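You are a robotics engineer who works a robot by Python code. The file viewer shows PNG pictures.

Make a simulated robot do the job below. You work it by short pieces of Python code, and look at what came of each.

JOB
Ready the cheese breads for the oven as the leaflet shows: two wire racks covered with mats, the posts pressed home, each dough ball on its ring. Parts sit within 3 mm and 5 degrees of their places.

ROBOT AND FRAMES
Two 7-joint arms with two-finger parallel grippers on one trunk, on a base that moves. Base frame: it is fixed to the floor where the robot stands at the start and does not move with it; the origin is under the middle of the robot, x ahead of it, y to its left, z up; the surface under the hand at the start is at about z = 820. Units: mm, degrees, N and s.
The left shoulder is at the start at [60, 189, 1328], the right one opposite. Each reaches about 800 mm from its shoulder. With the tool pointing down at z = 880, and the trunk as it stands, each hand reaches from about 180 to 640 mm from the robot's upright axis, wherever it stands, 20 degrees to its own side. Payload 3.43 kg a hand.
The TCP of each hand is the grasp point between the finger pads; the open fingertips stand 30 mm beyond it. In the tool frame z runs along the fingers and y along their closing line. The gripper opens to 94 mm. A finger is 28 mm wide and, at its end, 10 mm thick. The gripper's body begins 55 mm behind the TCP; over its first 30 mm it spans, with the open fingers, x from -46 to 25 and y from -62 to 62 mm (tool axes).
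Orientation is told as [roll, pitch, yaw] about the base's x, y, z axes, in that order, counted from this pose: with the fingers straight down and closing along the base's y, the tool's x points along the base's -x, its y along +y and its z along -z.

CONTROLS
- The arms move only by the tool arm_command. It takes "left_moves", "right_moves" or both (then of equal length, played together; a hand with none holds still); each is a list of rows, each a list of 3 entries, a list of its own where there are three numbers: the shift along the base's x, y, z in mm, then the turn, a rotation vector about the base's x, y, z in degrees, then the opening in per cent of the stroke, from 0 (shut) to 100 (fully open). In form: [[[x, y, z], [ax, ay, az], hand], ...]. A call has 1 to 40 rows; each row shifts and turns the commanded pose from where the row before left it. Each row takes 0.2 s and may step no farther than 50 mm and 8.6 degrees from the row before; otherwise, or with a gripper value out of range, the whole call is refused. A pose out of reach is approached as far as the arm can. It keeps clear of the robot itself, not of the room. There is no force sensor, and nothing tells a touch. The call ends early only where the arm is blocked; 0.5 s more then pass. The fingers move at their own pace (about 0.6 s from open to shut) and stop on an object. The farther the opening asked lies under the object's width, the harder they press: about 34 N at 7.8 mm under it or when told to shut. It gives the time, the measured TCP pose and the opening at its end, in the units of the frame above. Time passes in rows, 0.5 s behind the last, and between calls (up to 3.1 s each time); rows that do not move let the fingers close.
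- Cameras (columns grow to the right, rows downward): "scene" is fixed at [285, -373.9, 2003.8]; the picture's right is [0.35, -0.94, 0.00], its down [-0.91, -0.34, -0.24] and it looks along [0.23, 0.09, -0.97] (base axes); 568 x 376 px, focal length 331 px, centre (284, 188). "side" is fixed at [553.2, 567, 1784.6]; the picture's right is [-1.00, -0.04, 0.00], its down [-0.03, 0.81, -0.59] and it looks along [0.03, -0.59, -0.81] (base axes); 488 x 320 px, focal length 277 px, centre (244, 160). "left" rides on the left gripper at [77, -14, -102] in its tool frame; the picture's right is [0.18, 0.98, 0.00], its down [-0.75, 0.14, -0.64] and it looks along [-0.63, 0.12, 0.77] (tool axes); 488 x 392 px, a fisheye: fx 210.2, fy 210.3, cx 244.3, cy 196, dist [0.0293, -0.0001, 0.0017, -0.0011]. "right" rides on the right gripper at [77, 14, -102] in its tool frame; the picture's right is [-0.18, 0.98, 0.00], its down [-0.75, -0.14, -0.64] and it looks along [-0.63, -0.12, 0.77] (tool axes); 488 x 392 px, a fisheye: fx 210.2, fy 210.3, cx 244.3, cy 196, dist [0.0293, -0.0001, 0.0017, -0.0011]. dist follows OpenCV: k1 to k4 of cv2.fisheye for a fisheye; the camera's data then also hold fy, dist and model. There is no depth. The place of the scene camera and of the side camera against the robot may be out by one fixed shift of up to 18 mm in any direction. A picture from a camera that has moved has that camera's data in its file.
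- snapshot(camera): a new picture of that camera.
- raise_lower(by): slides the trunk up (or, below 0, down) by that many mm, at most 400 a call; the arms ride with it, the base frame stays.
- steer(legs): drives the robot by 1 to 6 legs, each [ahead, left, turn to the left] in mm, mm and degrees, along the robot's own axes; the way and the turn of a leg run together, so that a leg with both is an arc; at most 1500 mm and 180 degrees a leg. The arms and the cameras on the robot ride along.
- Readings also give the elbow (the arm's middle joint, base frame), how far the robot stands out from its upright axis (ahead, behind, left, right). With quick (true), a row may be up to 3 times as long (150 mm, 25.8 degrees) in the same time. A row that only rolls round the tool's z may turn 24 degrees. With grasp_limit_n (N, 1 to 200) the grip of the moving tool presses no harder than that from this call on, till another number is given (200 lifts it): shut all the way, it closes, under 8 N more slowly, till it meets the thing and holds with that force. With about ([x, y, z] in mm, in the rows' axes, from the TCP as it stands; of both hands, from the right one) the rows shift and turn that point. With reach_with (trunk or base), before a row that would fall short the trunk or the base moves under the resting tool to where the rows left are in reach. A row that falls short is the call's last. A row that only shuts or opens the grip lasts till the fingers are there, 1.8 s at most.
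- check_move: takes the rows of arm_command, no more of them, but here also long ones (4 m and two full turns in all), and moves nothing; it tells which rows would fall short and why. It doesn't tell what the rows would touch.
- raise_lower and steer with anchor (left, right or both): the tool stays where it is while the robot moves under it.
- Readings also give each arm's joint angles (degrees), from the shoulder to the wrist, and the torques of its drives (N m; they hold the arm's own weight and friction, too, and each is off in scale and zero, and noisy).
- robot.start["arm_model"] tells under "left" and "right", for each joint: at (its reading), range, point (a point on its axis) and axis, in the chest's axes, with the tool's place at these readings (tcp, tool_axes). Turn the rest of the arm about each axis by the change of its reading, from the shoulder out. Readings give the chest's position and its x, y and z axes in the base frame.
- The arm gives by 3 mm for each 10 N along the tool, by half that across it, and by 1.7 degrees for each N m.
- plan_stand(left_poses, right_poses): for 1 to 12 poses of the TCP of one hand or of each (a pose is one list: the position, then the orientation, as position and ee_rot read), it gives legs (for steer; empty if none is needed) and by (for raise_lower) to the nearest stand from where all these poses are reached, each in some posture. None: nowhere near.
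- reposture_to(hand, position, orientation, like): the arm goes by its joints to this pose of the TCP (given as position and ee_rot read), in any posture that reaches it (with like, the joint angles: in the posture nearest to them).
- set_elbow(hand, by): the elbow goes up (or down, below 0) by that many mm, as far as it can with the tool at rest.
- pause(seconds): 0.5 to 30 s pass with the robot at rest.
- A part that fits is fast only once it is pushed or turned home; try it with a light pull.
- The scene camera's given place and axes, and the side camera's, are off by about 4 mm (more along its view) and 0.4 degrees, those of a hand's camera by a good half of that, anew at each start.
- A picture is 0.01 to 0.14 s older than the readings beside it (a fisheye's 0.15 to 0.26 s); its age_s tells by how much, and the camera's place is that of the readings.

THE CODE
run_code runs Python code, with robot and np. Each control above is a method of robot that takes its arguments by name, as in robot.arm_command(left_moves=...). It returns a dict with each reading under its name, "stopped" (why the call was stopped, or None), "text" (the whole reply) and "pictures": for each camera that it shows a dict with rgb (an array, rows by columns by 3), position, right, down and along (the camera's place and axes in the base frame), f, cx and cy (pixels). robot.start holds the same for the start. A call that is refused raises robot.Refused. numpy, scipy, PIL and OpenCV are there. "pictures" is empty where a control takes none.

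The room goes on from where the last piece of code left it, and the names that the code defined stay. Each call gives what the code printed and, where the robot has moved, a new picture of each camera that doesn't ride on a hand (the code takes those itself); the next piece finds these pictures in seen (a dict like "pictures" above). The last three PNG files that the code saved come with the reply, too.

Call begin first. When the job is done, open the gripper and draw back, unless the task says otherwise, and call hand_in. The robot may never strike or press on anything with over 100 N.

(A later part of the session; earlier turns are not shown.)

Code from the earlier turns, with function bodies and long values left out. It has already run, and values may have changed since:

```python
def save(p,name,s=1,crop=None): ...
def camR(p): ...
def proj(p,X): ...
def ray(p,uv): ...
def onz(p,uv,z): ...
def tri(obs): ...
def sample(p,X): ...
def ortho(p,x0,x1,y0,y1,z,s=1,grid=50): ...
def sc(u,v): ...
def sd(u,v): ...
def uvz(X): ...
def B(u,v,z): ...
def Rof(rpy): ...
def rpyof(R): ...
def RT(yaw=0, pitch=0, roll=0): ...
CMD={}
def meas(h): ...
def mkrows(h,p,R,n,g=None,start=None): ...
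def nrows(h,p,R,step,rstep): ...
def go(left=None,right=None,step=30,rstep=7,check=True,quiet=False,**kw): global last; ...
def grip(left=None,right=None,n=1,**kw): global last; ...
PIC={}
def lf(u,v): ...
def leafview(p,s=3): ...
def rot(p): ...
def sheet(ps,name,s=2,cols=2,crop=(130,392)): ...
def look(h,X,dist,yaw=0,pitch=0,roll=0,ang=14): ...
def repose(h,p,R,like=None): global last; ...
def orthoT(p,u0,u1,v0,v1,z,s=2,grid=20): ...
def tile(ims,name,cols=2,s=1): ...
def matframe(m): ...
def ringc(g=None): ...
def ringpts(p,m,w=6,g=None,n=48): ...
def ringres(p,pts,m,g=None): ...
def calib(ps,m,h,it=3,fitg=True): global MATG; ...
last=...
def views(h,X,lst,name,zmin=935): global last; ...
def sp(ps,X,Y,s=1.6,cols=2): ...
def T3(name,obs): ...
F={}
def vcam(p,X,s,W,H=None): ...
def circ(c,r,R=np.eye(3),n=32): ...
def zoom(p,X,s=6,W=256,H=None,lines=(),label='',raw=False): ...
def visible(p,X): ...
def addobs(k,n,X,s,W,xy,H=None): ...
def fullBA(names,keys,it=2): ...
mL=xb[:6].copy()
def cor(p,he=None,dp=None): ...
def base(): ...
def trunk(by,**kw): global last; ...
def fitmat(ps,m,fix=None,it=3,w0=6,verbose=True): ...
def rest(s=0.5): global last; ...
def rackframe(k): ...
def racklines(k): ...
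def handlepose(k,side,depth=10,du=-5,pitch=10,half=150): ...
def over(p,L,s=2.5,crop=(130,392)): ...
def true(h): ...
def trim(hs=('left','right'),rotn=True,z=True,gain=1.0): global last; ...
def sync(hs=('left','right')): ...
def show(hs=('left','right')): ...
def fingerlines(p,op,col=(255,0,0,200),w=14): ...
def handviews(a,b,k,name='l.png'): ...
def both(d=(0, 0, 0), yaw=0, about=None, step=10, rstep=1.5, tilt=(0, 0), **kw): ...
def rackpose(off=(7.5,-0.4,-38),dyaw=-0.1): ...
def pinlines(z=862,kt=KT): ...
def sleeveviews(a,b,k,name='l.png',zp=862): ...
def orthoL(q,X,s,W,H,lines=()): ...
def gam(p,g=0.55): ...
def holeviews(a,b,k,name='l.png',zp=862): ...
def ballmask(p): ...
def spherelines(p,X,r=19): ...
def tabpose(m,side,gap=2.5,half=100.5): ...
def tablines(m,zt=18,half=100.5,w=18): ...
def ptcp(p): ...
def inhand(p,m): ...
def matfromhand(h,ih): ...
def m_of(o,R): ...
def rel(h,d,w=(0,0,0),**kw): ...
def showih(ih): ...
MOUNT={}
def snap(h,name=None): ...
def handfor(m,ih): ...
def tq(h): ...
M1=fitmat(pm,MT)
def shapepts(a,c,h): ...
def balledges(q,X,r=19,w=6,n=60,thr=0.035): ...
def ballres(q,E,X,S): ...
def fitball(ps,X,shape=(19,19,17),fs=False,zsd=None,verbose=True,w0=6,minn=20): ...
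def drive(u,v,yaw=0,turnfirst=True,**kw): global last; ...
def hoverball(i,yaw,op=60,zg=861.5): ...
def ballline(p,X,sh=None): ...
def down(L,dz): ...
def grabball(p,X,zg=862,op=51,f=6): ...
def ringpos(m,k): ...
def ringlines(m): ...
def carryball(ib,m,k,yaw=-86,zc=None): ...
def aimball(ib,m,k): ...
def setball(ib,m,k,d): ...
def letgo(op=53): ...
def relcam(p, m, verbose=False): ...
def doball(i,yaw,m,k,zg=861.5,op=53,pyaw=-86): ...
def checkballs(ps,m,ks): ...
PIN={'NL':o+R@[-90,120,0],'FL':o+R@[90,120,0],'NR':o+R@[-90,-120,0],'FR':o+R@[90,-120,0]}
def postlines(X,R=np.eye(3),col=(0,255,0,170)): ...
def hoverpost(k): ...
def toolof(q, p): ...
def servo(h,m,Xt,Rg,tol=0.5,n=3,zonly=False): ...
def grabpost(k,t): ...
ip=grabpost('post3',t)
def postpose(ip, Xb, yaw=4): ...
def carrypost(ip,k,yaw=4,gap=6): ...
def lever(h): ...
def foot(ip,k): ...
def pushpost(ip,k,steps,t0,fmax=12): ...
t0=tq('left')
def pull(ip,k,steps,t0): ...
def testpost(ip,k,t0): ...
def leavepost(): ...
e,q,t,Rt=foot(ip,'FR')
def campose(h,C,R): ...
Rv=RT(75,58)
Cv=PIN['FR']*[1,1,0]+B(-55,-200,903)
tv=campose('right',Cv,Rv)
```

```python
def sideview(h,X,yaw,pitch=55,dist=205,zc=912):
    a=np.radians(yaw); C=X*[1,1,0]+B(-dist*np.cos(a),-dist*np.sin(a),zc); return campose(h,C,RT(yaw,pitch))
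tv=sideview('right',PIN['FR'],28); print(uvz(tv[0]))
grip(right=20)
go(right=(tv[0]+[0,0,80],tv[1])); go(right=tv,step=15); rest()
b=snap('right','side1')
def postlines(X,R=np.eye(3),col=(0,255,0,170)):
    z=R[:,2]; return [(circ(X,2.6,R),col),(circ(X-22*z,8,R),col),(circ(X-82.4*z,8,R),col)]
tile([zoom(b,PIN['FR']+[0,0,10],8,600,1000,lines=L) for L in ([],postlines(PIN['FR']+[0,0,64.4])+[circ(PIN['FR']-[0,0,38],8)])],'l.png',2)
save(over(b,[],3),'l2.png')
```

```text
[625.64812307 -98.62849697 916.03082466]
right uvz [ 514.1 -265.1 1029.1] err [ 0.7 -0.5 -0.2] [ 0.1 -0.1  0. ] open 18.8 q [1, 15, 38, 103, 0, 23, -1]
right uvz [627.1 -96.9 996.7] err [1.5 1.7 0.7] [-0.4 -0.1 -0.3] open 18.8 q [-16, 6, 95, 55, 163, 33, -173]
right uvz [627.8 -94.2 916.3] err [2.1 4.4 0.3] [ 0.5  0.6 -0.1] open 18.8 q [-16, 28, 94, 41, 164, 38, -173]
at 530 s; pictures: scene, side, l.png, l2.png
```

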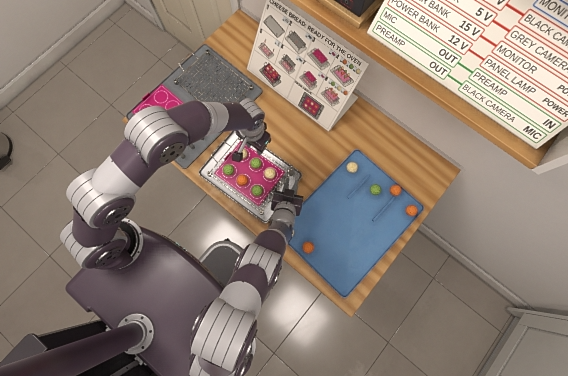

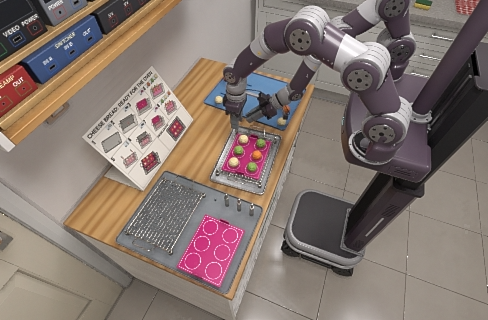

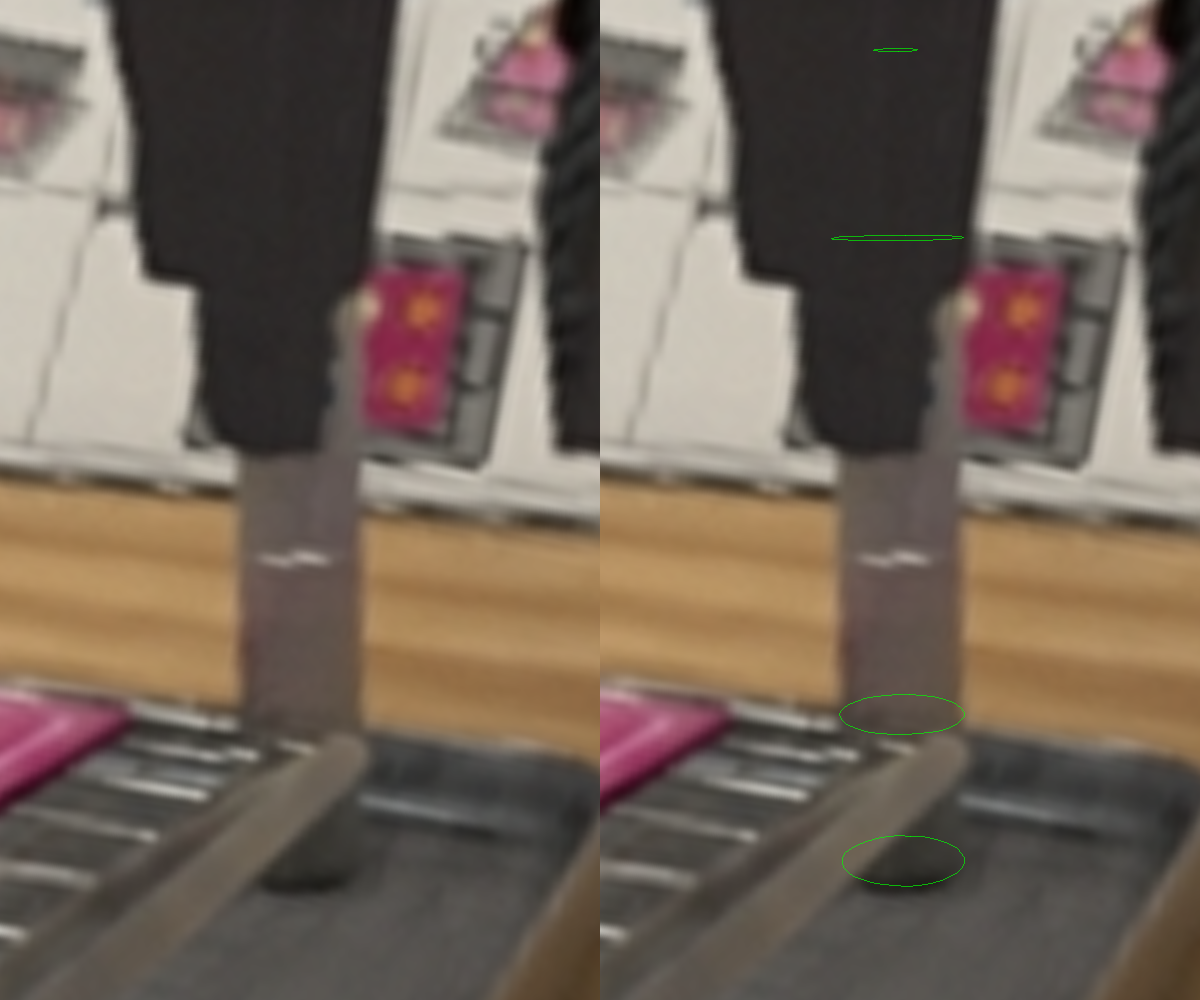

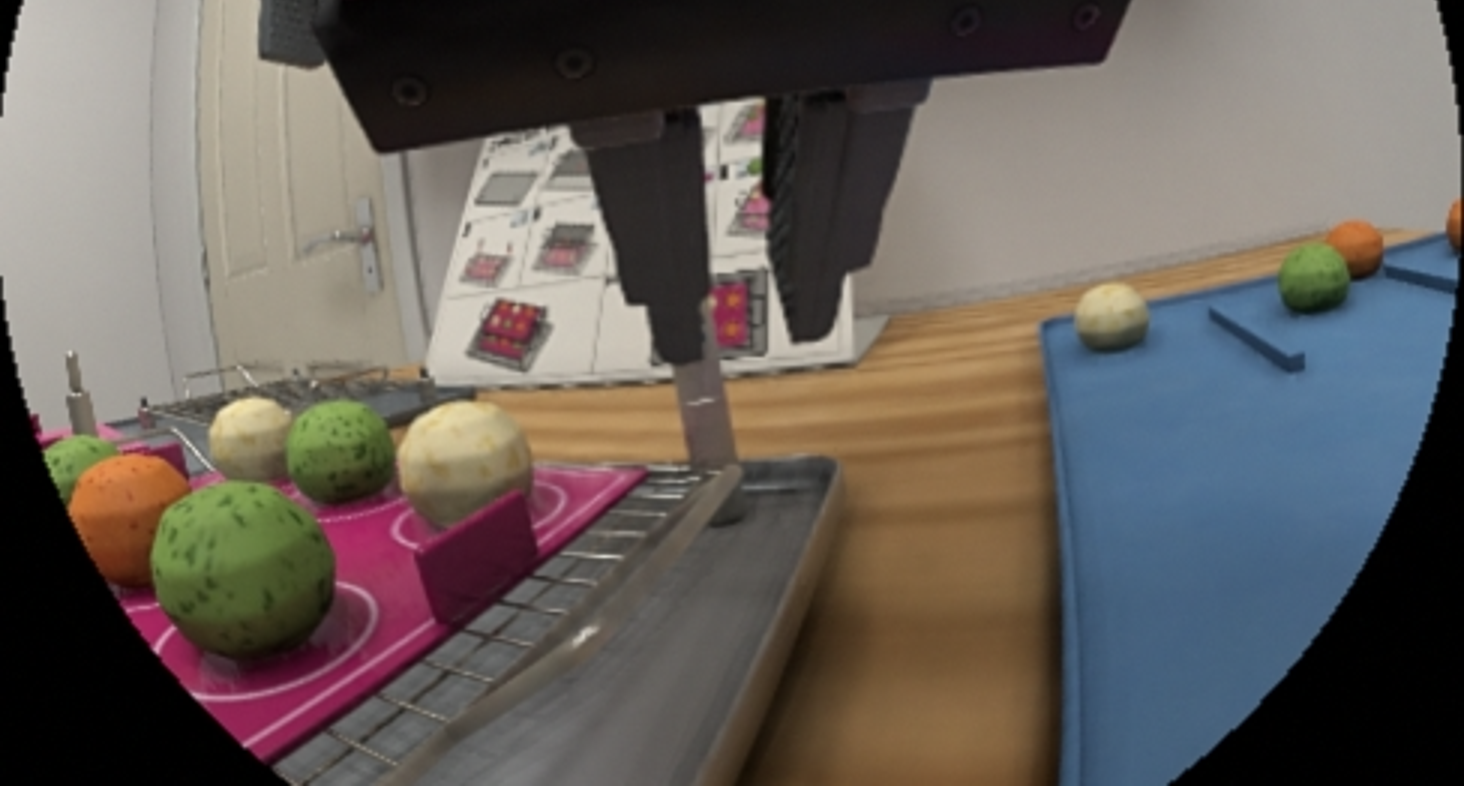

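```python
go(right=(tv[0]+B(-20,-40,90),tv[1]),step=15)
go(right=(B(600,-230,1050),tv[1]))
repose('right',B(540,-270,1050),RT(0,0),[1,15,38,103,0,23,-1])
def hoverpost(k):
    X=F[k]; grip(left=34)
    go(left=(CMD['left'][0]*[1,1,0]+[0,0,1005],None),quiet=True)
    go(left=(X*[1,1,0]+[0,0,1005],RT(0,0)),quiet=True)
    go(left=(X*[1,1,0]+[0,0,942],RT(0,0)),quiet=True,step=15); trim(['left']); rest()
    p=snap('left','hp'); q=relcam(p,mL,True); t=toolof(q,p)[0]; print(uvz(t-X).round(1)); assert np.linalg.norm((t-X)[:2])<5
    return t
ip=grabpost('post2',hoverpost('post2'))
```

```text
CHECK right hand would fall short: row 1 (row 1: joint 3, 5, 7 at its end (1 is at the shoulder); short by 16.0 mm and 1.0 degrees; another posture of the arm reaches the last pose; with reach_with the robot looks for a place from which the rows are in reach)
Traceback (most recent call last):
  File "code68", line 2, in <module>
    go(right=(tv[0]+B(-20,-40,90),tv[1]),step=15)
    ~~^^^^^^^^^^^^^^^^^^^^^^^^^^^^^^^^^^^^^^^^^^^
  File "code6", line 40, in go
    print('CHECK',c['text']); raise RuntimeError('out of reach')
                              ^^^^^^^^^^^^^^^^^^^^^^^^^^^^^^^^^^
RuntimeError: out of reach
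at 530 s; pictures: scene, side
```

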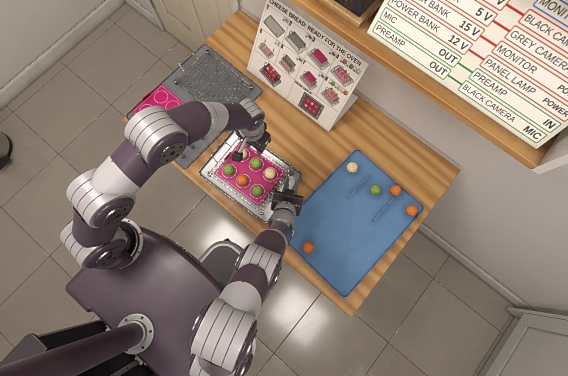

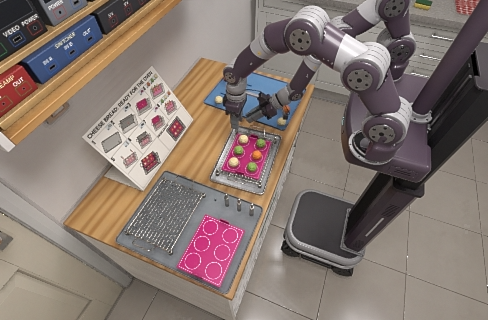

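```python
go(left=(B(560,300,1040),RT(0,0)))
trunk(155)
repose('right',B(560,-260,1150),RT(0,0),[1,15,38,103,0,23,-1])
```

```text
left uvz [ 558.3  301.1 1039.7] err [-1.7  1.1 -0.3] [-0.1 -0.4  0.4] open 31.8 q [26, 30, 26, 88, 0, 35, -26]
chest z 1400.1
left uvz [ 559.7  300.7 1195.2] err [0. 0. 0.] [0. 0. 0.] open 31.8 q [26, 31, 24, 90, 0, 35, -26]
right uvz [ 626.9  -92.8 1071.5] err [0. 0. 0.] [0. 0. 0.] open 18.8 q [-16, 25, 95, 42, 164, 37, -173]
right uvz [ 558.8 -257.8 1149.3] err [-1.2  2.2 -0.7] [ 0.3 -0.1  0.2] open 18.8 q [0, 24, 45, 86, 0, 25, 0]
at 539 s; pictures: scene, side
```

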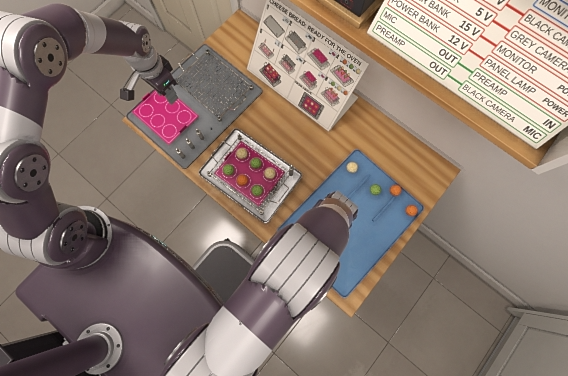

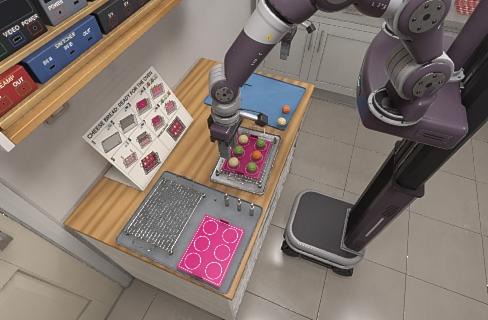

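```python
go(right=(B(540,-280,1200),RT(0,0)))
trunk(-150)
def hoverpost(k):
    X=F[k]; grip(left=34)
    go(left=(CMD['left'][0]*[1,1,0]+[0,0,1005],None),quiet=True)
    go(left=(X*[1,1,0]+[0,0,1005],RT(0,0)),quiet=True)
    go(left=(X*[1,1,0]+[0,0,942],RT(0,0)),quiet=True,step=15); trim(['left']); rest()
    p=snap('left','hp'); q=relcam(p,mL,True); t=toolof(q,p)[0]; print(uvz(t-X).round(1)); assert np.linalg.norm((t-X)[:2])<5
    return t
ip=grabpost('post2',hoverpost('post2'))
assert 14<last['left_opening']<17
carrypost(ip,'FL')
```

```text
right uvz [ 538.6 -279.7 1201. ] err [-1.4  0.3  1. ] [0.2 0.  0.3] open 18.8 q [3, 13, 43, 94, 0, 30, -3]
chest z 1259.5
left uvz [ 558.4  299.6 1046.1] err [0. 0. 0.] [0. 0. 0.] open 31.8 q [26, 28, 31, 85, 0, 36, -26]
right uvz [ 537.9 -278.1 1051.1] err [0. 0. 0.] [0. 0. 0.] open 18.8 q [3, 12, 44, 93, 0, 30, -3]
left uvz [ 558.7  299.6 1045.6] err [ 0.3  0.  -0.5] [-0.1 -0.  -0. ] open 31.8 q [26, 28, 31, 85, 0, 36, -26]
left uvz [581.6 302.4 941.7] err [ 2.2  1.3 -0.3] [ 0.1  0.3 -0.1] open 31.8 q [25, 46, 32, 73, 0, 29, -25]
mat [558.98 475.24 835.13  -1.39   0.24   0.09] n [288] rms 0.14
[ 1.   1.  35.5]
 servo [-0.3  1.6  1.1] [-0.04 -0.33  0.2 ]
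 servo [ 0.   0.  -0.1] [ 0.05  0.32 -0.29]
left uvz [579.7 301.5 886.9] err [ 1.6 -0.2 -1.6] [-0.1  0.1  0.1] open 15.7 q [25, 54, 33, 68, 0, 25, -25]
left uvz [579.8 301.5 886.9] err [ 1.7 -0.1 -1.6] [-0.1  0.1  0.1] open 14.9 q [25, 55, 32, 68, 0, 25, -25]
left uvz [579.8 301.5 886.9] err [ 1.7 -0.1 -1.6] [-0.1  0.1  0.1] open 14.9 q [25, 55, 32, 68, 0, 25, -25]
post in hand [ -0.4   0.1 -19.1]
left uvz [579.7 301.4 914.1] err [ 1.6 -0.3  0.6] [-0.2  0.1  0.1] open 14.9 q [25, 50, 32, 71, 0, 26, -25]
 servo [-0.1  2.3  0.9] [-0.14 -0.31  0.03]
 servo [-0.1 -0.1 -0.4] [-0.19 -0.4   0.04]
 servo [-1.1 -1.1 -0.1] [-0.2  -0.1   0.03]
 servo [0.2 0.5 0.2] [-0.16 -0.06  0.01]
 servo [-0.3 -0.4 -0.6] [-0.17 -0.06  0.02]
 servo [-0.6  0.1 -0.4] [-0.19 -0.11  0.03]
 servo [1.1 0.5 0. ] [-0.19 -0.1   0.01]
left uvz [670.8 189.7 932.3] err [ 0.7 -1.   1.1] [ 0.2 -0.1 -0.1] open 14.9 q [8, 58, 24, 60, 0, 38, -5]
at 568 s; pictures: scene, side, g.png, l.png, l2.png
```

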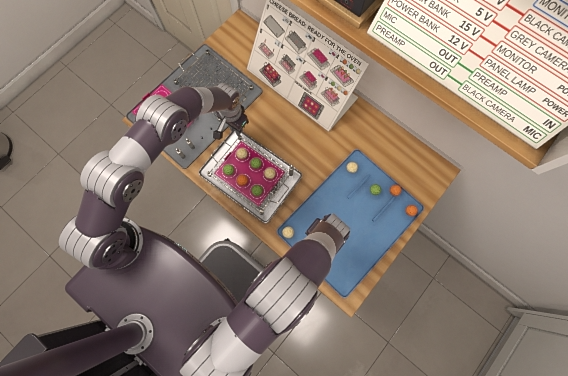

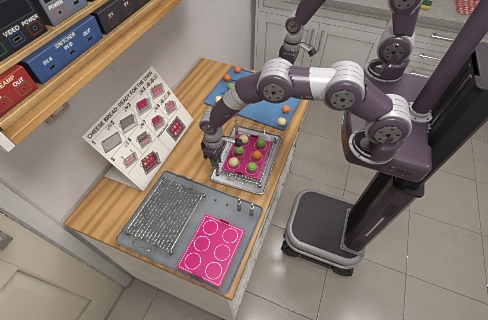

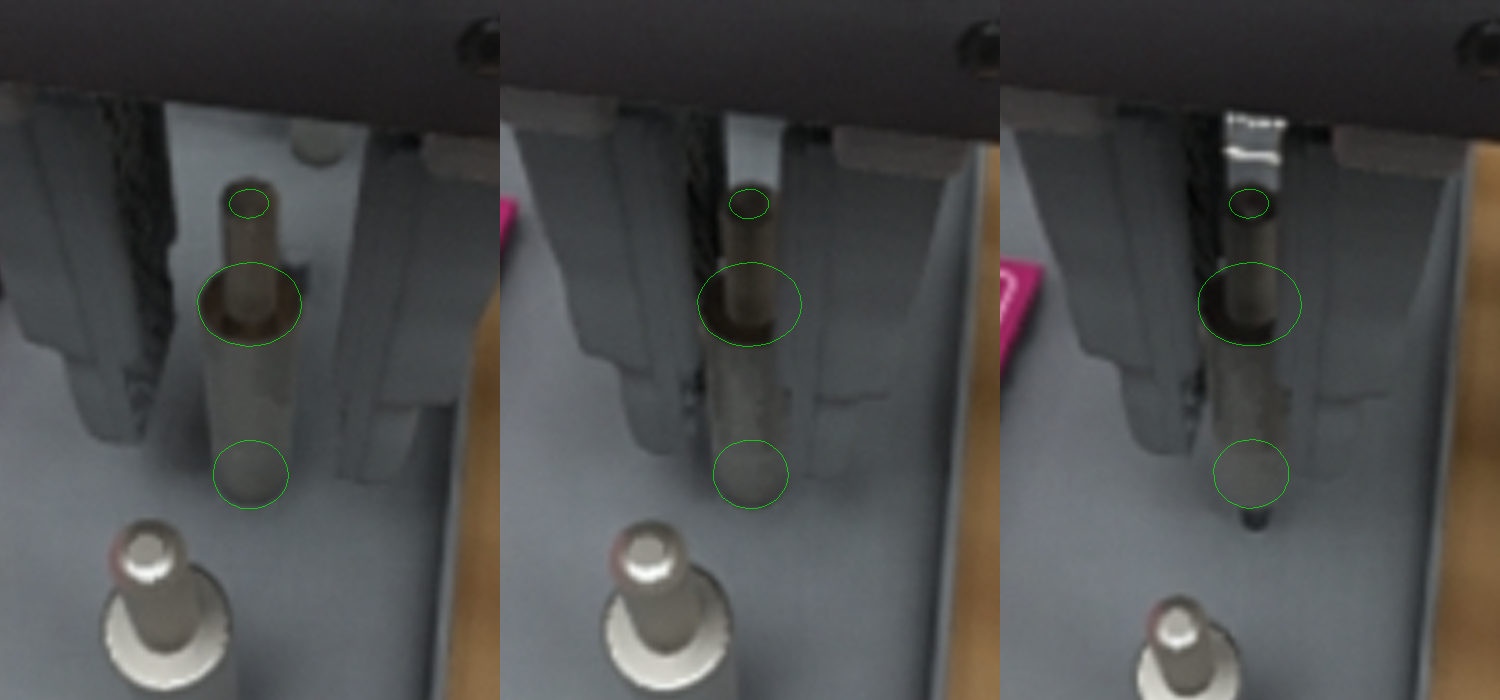

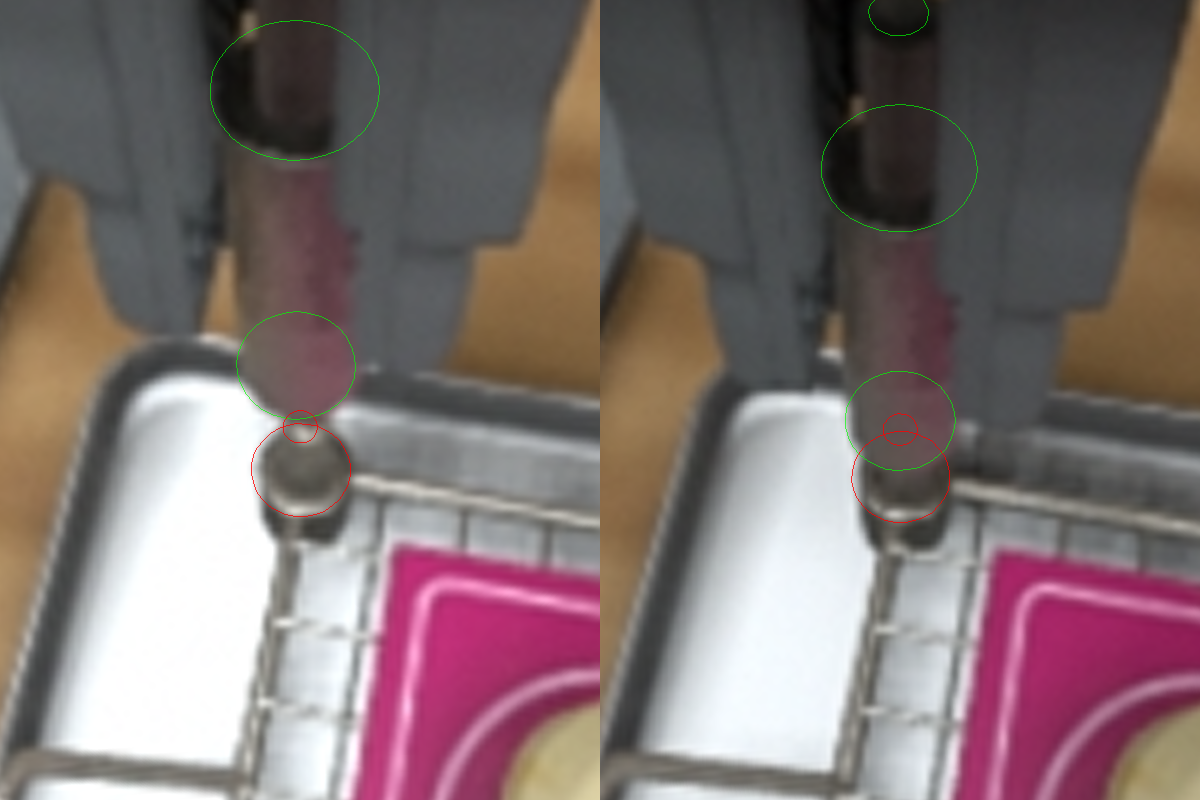

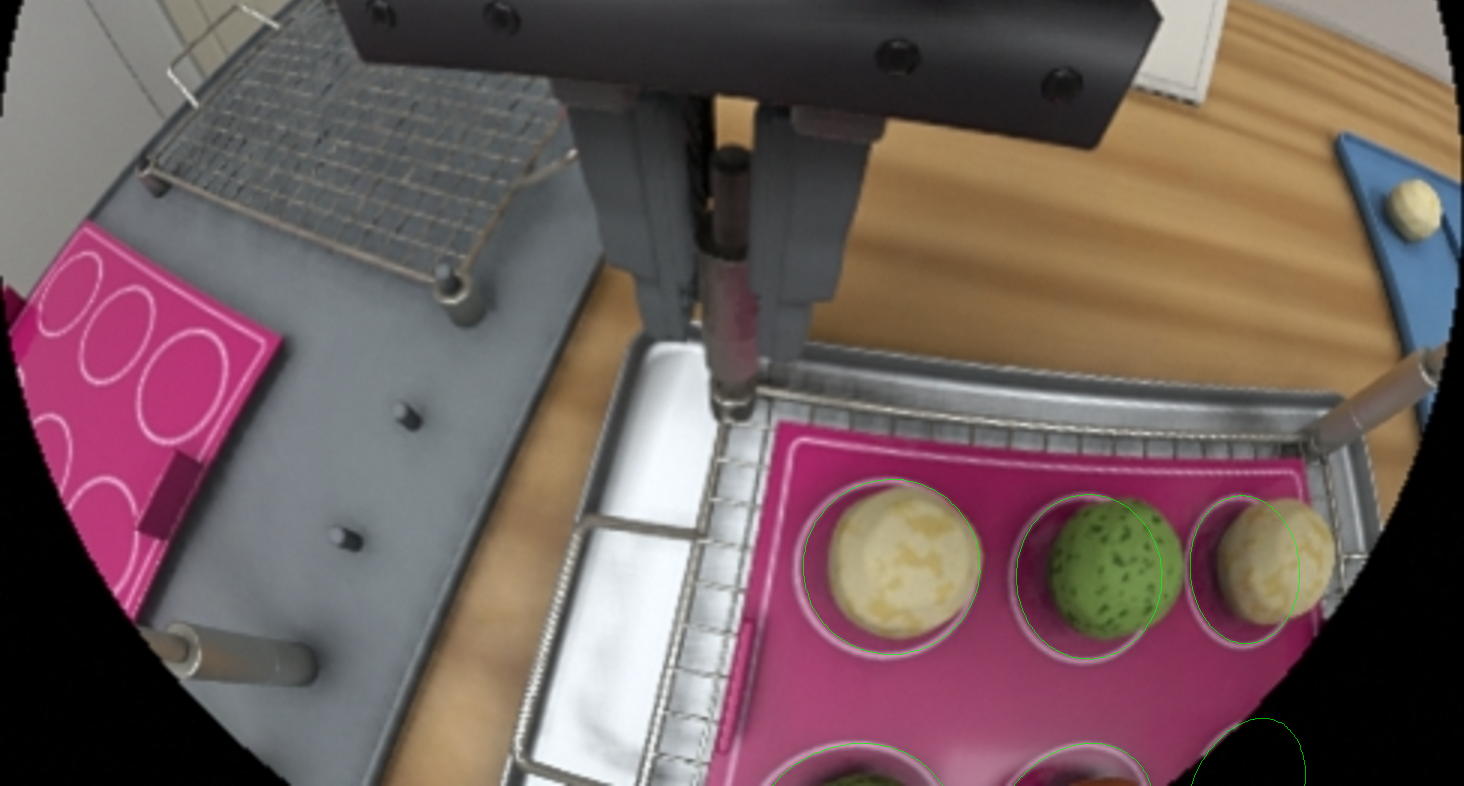

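```python
rel('left',B(0.6,0,-4),step=2,quiet=True); rest(); t0=tq('left'); print(foot(ip,'FL')[0].round(1))
pushpost(ip,'FL',[3,3,3,3,2,1,1,1,1,1,1,1,1,1,1,1,1],t0,fmax=12)
```

```text
[-0.3 -0.1  1. ]
down 3 foot [ 0.3 -0.4 -2.2] force 0.6 open 14.9
down 3 foot [ 0.3 -0.4 -3.8] force 2.9 open 14.9
down 3 foot [ 0.5 -0.6 -6.4] force 2.3 open 14.9
down 3 foot [  0.5  -0.6 -10.2] force 2.0 open 14.9
down 2 foot [  0.6  -0.7 -11.9] force 2.8 open 14.9
down 1 foot [  0.4  -0.5 -12.8] force 2.4 open 14.9
down 1 foot [  0.4  -0.5 -14.4] force 3.5 open 14.9
down 1 foot [  0.4  -0.5 -14.8] force 4.5 open 14.9
down 1 foot [  0.3  -0.4 -16. ] force 3.2 open 14.9
down 1 foot [  0.3  -0.4 -17.3] force 2.8 open 14.9
down 1 foot [  0.9  -0.3 -18.1] force 2.5 open 14.9
down 1 foot [  0.9  -0.3 -18. ] force 4.0 open 14.9
down 1 foot [  0.8  -0.3 -18. ] force 5.9 open 14.9
down 1 foot [  0.9  -0.3 -18. ] force 7.4 open 14.9
down 1 foot [  0.8  -0.3 -18. ] force 9.3 open 14.9
down 1 foot [  0.9  -0.3 -18. ] force 10.9 open 14.9
down 1 foot [  0.9  -0.3 -18. ] force 12.3 open 14.9
at 588 s; pictures: scene, side, l.png
```

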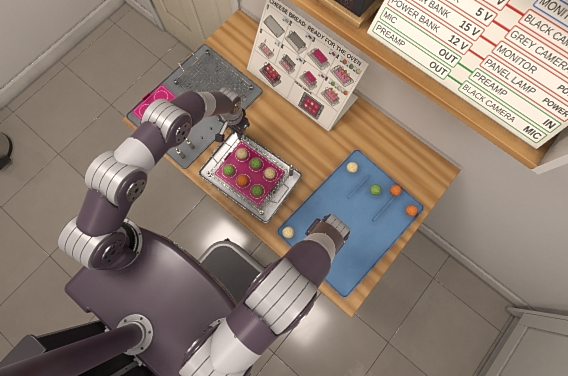

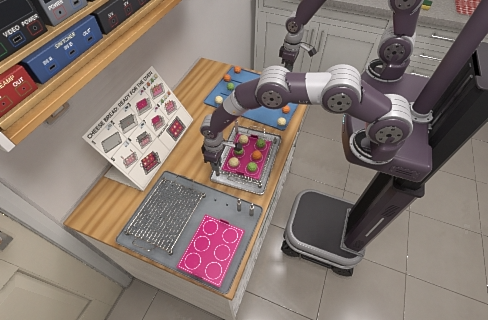

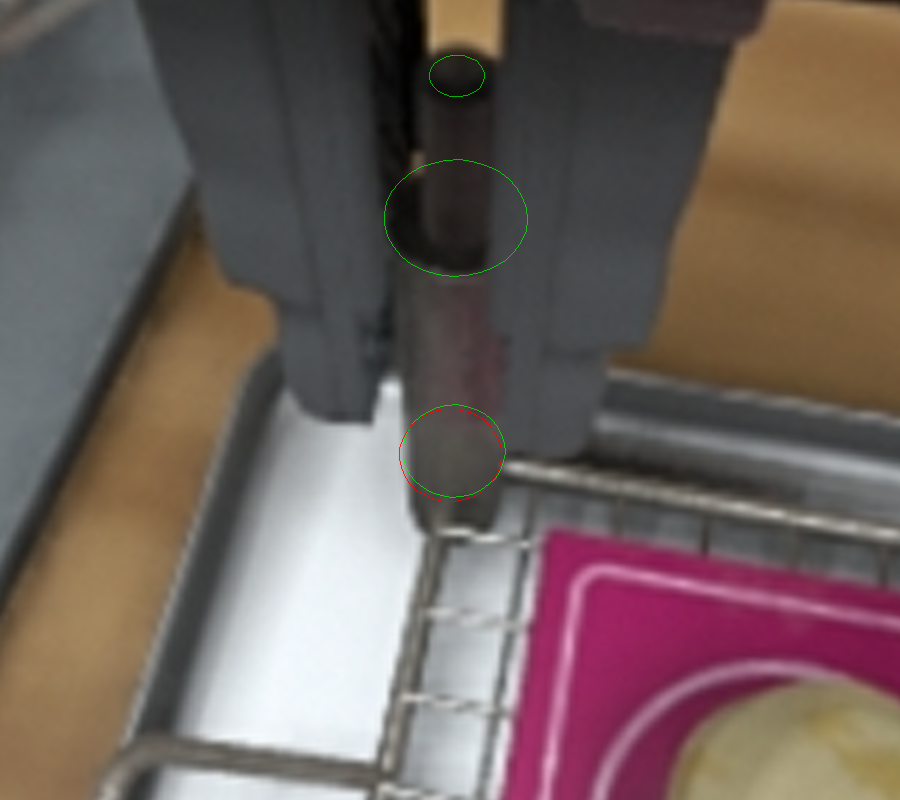

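```python
rel('left',[0,0,4],step=2,quiet=True); rest()
for i in range(6):
    rel('left',[0,0,1.0],quiet=True); rest()
    f=(tq('left')[1]-t0[1])/lever('left'); e,q,t,Rt=foot(ip,'FL'); mm=fitmat([PIC['ft']],M1,verbose=False); m2=fitmat([PIC['ft']],mL,verbose=False)
    print(' pull',i-1,'foot',e.round(1),'force',round(f,1),'mat',mm.round(1),'other mat',m2.round(1))
    if e[2]>-17: break
```

```text
pull -1 foot [  0.9  -0.3 -18. ] force 3.5 mat [589.7  64.7 846.3   3.9   0.    0.2] other mat [559.3 474.6 835.3  -1.3   0.4   0.2]
 pull 0 foot [  0.9  -0.3 -18. ] force 2.5 mat [589.7  64.6 846.2   4.    0.    0.2] other mat [559.3 474.7 835.1  -1.3   0.4   0.1]
 pull 1 foot [  0.9  -0.3 -18. ] force 1.4 mat [589.6  64.6 846.2   4.    0.    0.2] other mat [559.2 474.7 835.1  -1.3   0.4   0.2]
 pull 2 foot [  0.8  -0.3 -18. ] force 0.9 mat [589.6  64.6 846.2   4.    0.    0.2] other mat [559.3 474.7 835.2  -1.3   0.4   0.2]
 pull 3 foot [  0.5  -0.5 -15.4] force 0.9 mat [588.9  65.6 847.9   4.1   0.    0.3] other mat [559.1 475.8 836.3  -1.3   0.3   0.2]
at 593 s; pictures: scene, side
```

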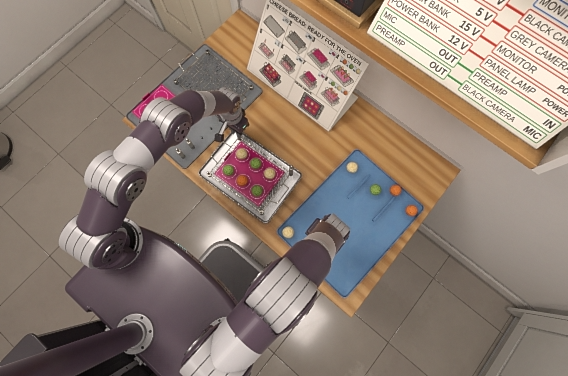

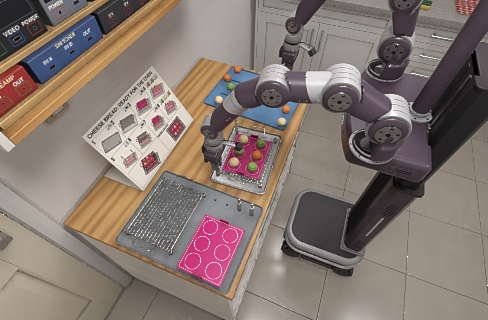

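```python
rel('left',[0,0,-6],step=2,quiet=True); rest(); print(foot(ip,'FL')[0].round(1))
grip(left=26); rest()
def toolrel(k):
    p=snap('left','ft'); q=relcam(p,M1); t,Rt=toolof(q,p); return uvz(t+30*Rt[:,2]-PIN[k]),q
def tipgrip(k,off=(0.6,-0.3)):
    tg=PIN[k]+B(off[0],off[1],42.4+2+30)
    p=snap('left'); q=relcam(p,M1); t,Rt=toolof(q,p); rel('left',(tg-t)*[0,0,1],step=8,quiet=True)
    servo('left',M1,tg,RT(4,0),tol=0.5,n=3)
    t0=tq('left'); grip(left=0,grasp_limit_n=12); grip(left=0,grasp_limit_n=200); rest(); print('tips',toolrel(k)[0].round(1))
    return t0
def tippush(k,steps,t0,fmax):
    tot=0
    for s in steps:
        rel('left',[0,0,-s],step=2,quiet=True); rest(); tot+=s
        f=(tq('left')[1]-t0[1])/lever('left'); e,q=toolrel(k)
        print('down',tot,'tips',e.round(1),'force',round(f,1),'open',last['left_opening'])
        if f>fmax or e[2]<37: break
    return tot,q
t0=tipgrip('FL')
tot,q=tippush('FL',[2,2,3,3,3,3,3,2,2,2,2,2,2],t0,44)
save(zoom(q,PIN['FL']+[0,0,15],7,900,900,lines=postlines(PIN['FL']+[0,0,64.4]),raw=True),'l.png')
```

```text
[  0.9  -0.8 -18.2]
left uvz [670.5 188.9 905.7] err [-0.2 -1.8  1.5] [ 0.2  0.1 -0.1] open 24.7 q [8, 62, 24, 56, 0, 37, -4]
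 servo [-0.6  0.6 -0.4] [-0.11 -0.18  0.  ]
 servo [0.  0.1 0.4] [-0.12 -0.15 -0.01]
left uvz [670.7 191.1 935.7] err [ 0.5 -0.1  0.1] [-0.2  0.  -0.1] open 7.2 q [8, 57, 24, 60, 0, 38, -5]
left uvz [670.7 191.1 935.7] err [ 0.5 -0.1  0.1] [-0.2  0.  -0.1] open 7.2 q [8, 57, 24, 60, 0, 38, -5]
tips [ 0.2 -0.3 43.6]
down 2 tips [ 0.4 -0.8 43.6] force 4.3 open 7.2
down 4 tips [ 0.6 -0.7 43.6] force 7.1 open 7.2
down 7 tips [ 0.7 -0.9 41.8] force 9.1 open 7.1
down 10 tips [ 0.8 -0.9 41.7] force 13.5 open 7.1
down 13 tips [ 0.7 -0.9 41.6] force 19.0 open 7.1
down 16 tips [ 0.7 -0.9 41.6] force 26.6 open 7.1
down 19 tips [ 0.7 -0.9 41.5] force 30.7 open 7.1
down 21 tips [ 0.6 -0.9 41.6] force 33.4 open 7.1
down 23 tips [ 0.7 -0.9 41.5] force 36.1 open 7.1
down 25 tips [ 0.7 -0.9 41.5] force 41.7 open 7.1
t: 612.5
left_position: [698.7, -43.7, 934.7]
left_ee_rot: [-0.1, 0.3, -15.1]
left_opening: 7.1
left_joint angles: [8.3, 59.0, 23.3, 58.2, 0.1, 39.8, -4.7]
left_joint torques: [-1.13, -13.93, -9.32, -3.27, -0.02, -1.06, -0.01]
left_elbow: [502.3, -9.3, 1327.0]
right_position: [416.8, -444.2, 1051.4]
right_ee_rot: [0.1, 0.0, -19.1]
right_opening: 18.8
right_joint angles: [3.4, 12.5, 43.9, 93.0, 0.2, 30.6, -3.3]
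right_joint torques: [0.66, -9.83, -8.23, -4.01, 0.12, 0.15, 0.06]
right_elbow: [258.8, -379.8, 1474.9]
left joints allow a turn about the tool's z of: [160.0, -170.0]
trunk travel left (down, up): [-831.0, 159.0]
robot x, y, heading: [94.0, -110.6, -18.8]
stands out: [601.0, 264.0, 310.0, 265.0]
chest position: [94.0, -112.5, 1258.3]
chest axes: [[0.9461, -0.3238, -0.0015], [0.3238, 0.9461, 0.0002], [0.0014, -0.0006, 1.0]]
stopped in row 1 (left hand): the arm was blocked; the commanded pose is now the measured one
Traceback (most recent call last):
  File "code73", line 21, in <module>
    tot,q=tippush('FL',[2,2,3,3,3,3,3,2,2,2,2,2,2],t0,44)
          ~~~~~~~^^^^^^^^^^^^^^^^^^^^^^^^^^^^^^^^^^^^^^^^
  File "code73", line 15, in tippush
    rel('left',[0,0,-s],step=2,quiet=True); rest(); tot+=s
    ~~~^^^^^^^^^^^^^^^^^^^^^^^^^^^^^^^^^^^
  File "code37", line 10, in rel
    return go(**{h:(CMD[h][0]+d,Rot.from_rotvec(np.radians(w)).as_matrix()@CMD[h][1])},**kw)
  File "code6", line 44, in go
    print(last['text']); sync(list(T)); raise RuntimeError('stopped')
                                        ^^^^^^^^^^^^^^^^^^^^^^^^^^^^^
RuntimeError: stopped
at 612 s; pictures: scene, side
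```

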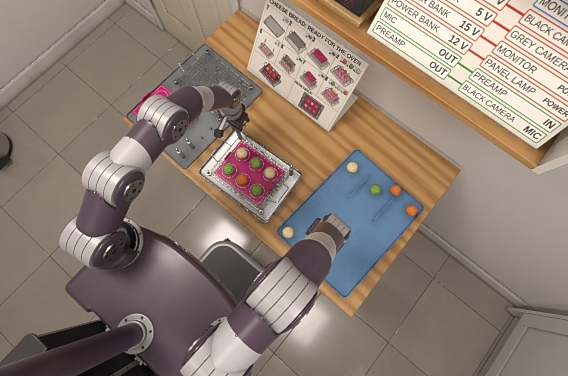

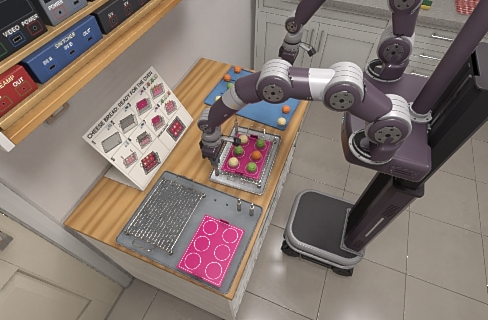

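```python
rest(); e,q=toolrel('FL'); print(e.round(1),(tq('left')[1]-t0[1])/lever('left'))
q0=relcam(PIC['sv'],M1)
tile([zoom(x,PIN['FL']+[0,0,20],9,700,1000,lines=postlines(PIN['FL']+[0,0,64.4]),raw=True) for x in (q0,q)],'l.png',2)
```

```text
[ 1.  -0.6 41.7] 3.154540605470984
at 613 s; pictures: scene, side, l.png
```

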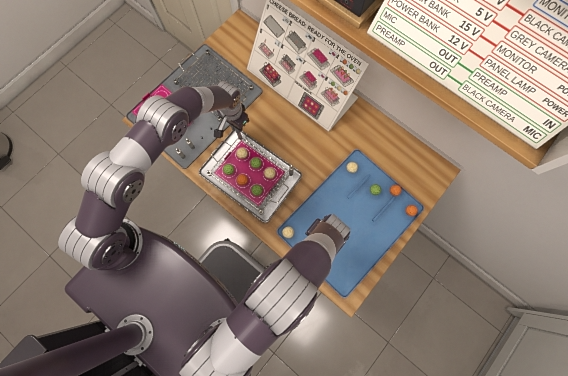

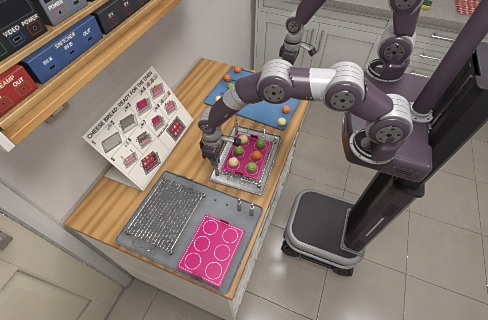

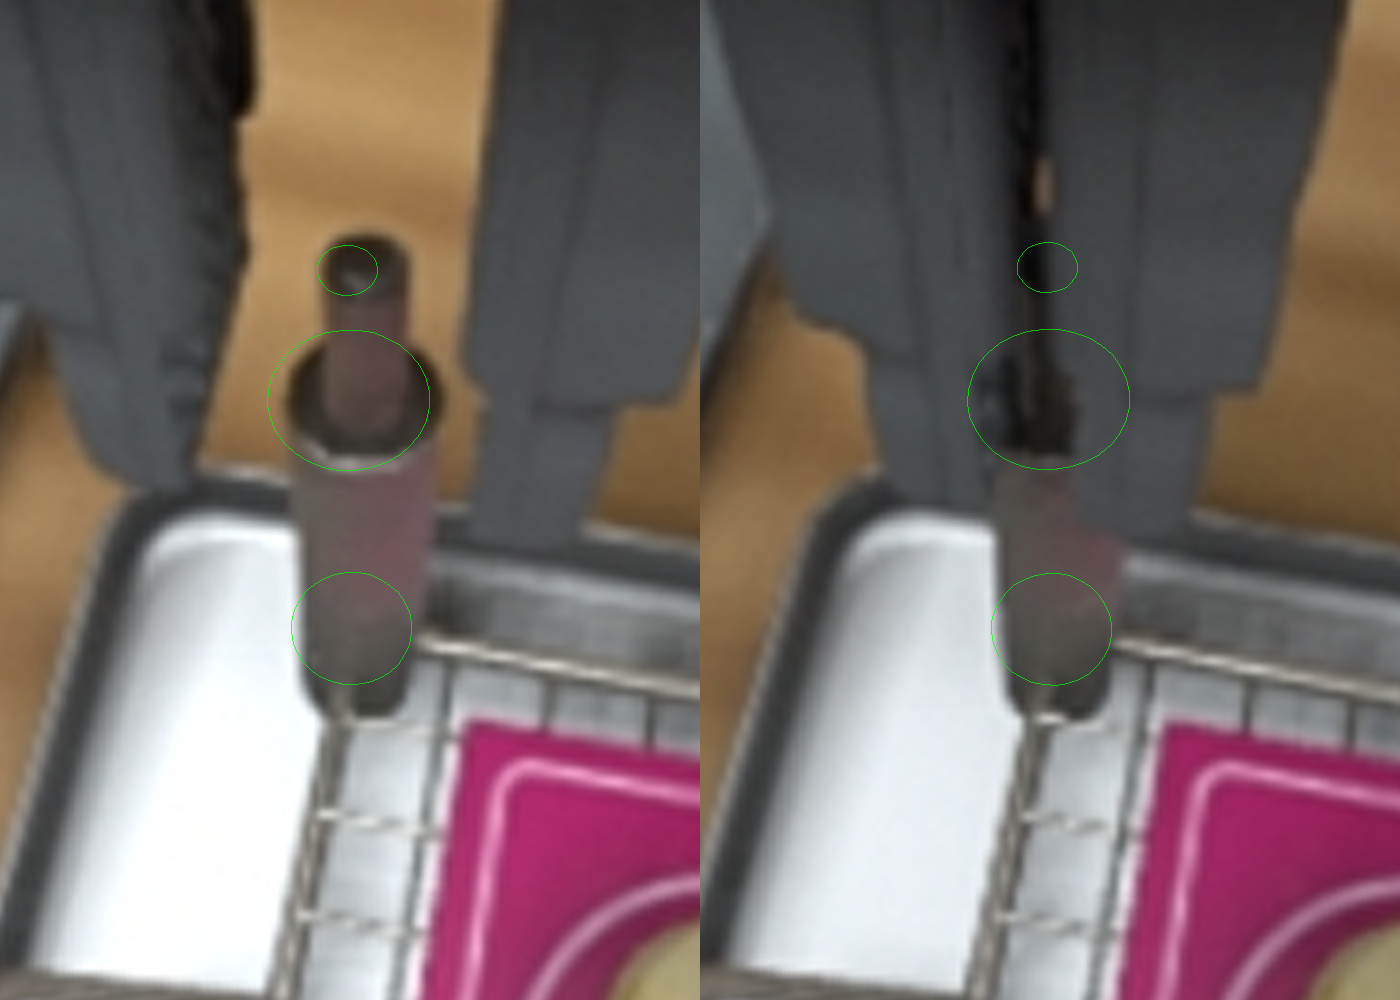

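```python
for i in range(8):
    rel('left',[0,0,1.0],quiet=True); rest()
    f=(tq('left')[1]-t0[1])/lever('left'); e,q=toolrel('FL'); mm=fitmat([PIC['ft']],M1,verbose=False); m2=fitmat([PIC['ft']],mL,verbose=False)
    print(' pull',i+1,'tips',e.round(1),'force',round(f,1),'dz mats',(mm[2]-m2[2]).round(1),'tilt',mm[4:].round(1))
    if e[2]>42.7 or f<-6: break
tile([zoom(x,PIN['FL']+[0,0,20],9,700,1000,lines=postlines(PIN['FL']+[0,0,64.4]),raw=True) for x in (q0,q)],'l.png',2)
```

```text
pull 1 tips [ 0.9 -0.6 41.7] force 3.0 dz mats 12.0 tilt [-0. -0.]
 pull 2 tips [ 1.  -0.6 41.7] force 2.4 dz mats 12.0 tilt [-0.1 -0.1]
 pull 3 tips [ 1.  -0.7 41.8] force 0.5 dz mats 12.0 tilt [-0.1 -0. ]
 pull 4 tips [ 1.  -0.6 41.7] force -1.3 dz mats 11.9 tilt [-0.1 -0.1]
 pull 5 tips [ 1.  -0.6 41.7] force -4.1 dz mats 11.9 tilt [-0.1 -0.1]
 pull 6 tips [ 0.9 -0.6 41.8] force -5.6 dz mats 11.9 tilt [-0.1  0. ]
 pull 7 tips [ 1.6 -0.5 46. ] force -1.3 dz mats 11.1 tilt [ 0.  -0.2]
at 619 s; pictures: scene, side, l.png
```

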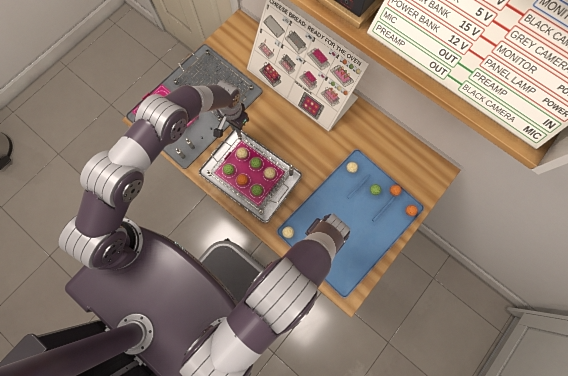

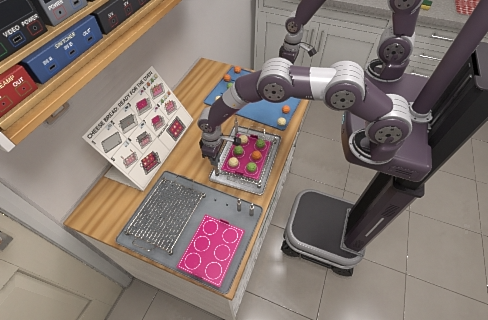

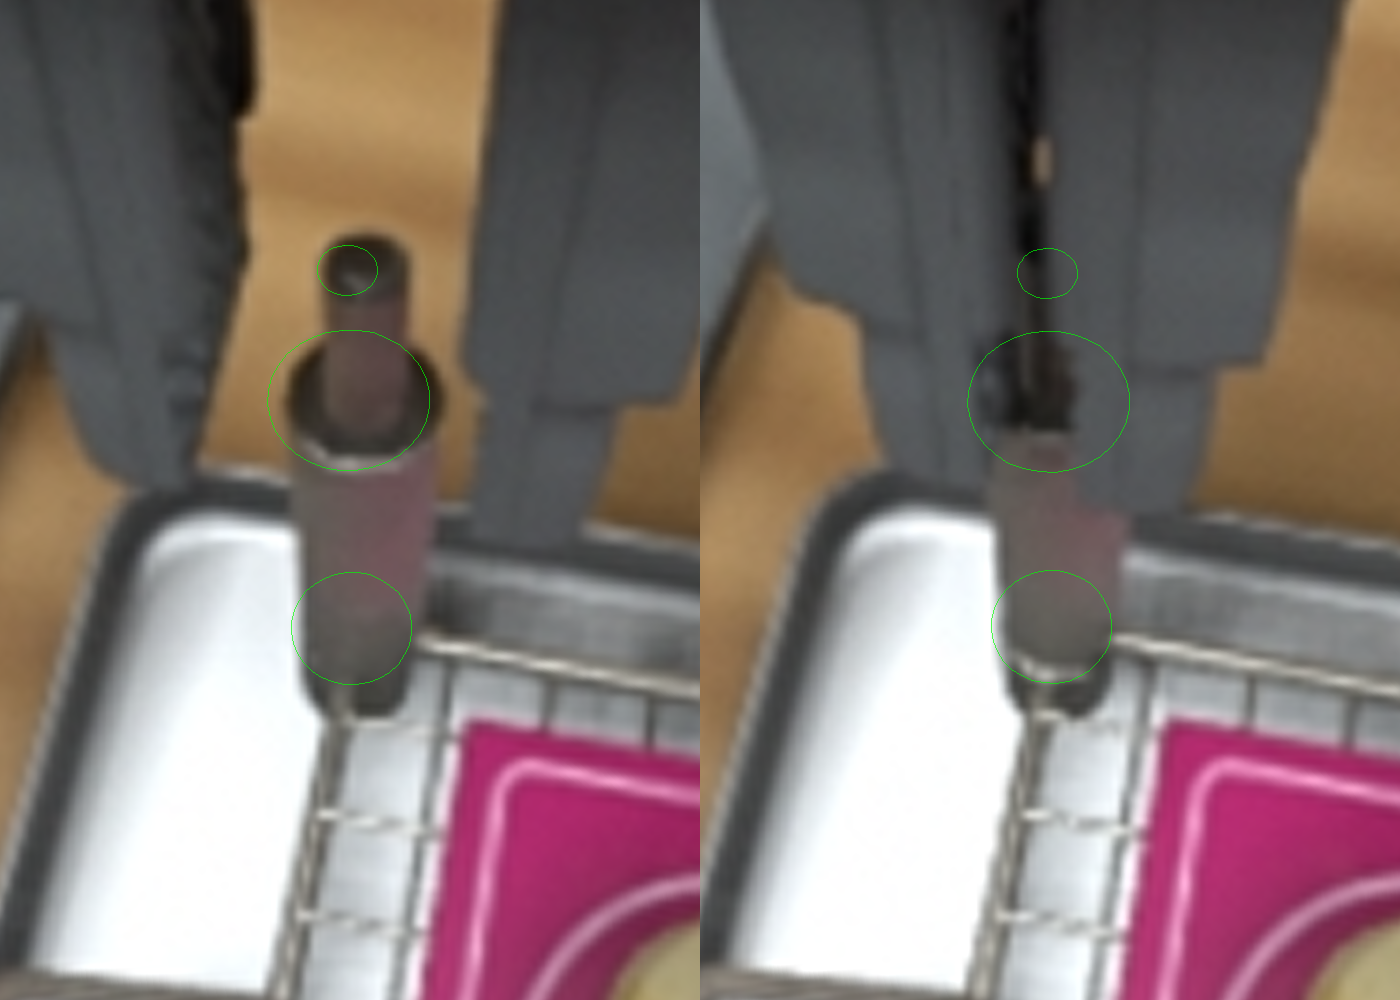

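```python
def pv(k,q): return zoom(q,PIN[k]+[0,0,15],8,400,900,lines=[postlines(PIN[k]+[0,0,64.4])[i] for i in (0,1)],raw=True)
grip(left=0,grasp_limit_n=3); rest(1.0); e,q1=toolrel('FL'); print(e.round(1))
rel('left',[0,0,4],step=2,quiet=True); rest(); e,q2=toolrel('FL'); print(e.round(1))
tile([pv('FL',x) for x in (q0,q,q1,q2)],'l.png',4)
```

```text
left uvz [675.  190.5 937.7] err [ 1.5 -0.3 -4. ] [-0.2 -0.5 -0.1] open 6.7 q [8, 58, 24, 59, 0, 39, -5]
[ 1.6 -0.5 45.8]
[ 1.7 -0.5 49.3]
at 622 s; pictures: scene, side, l.png
```

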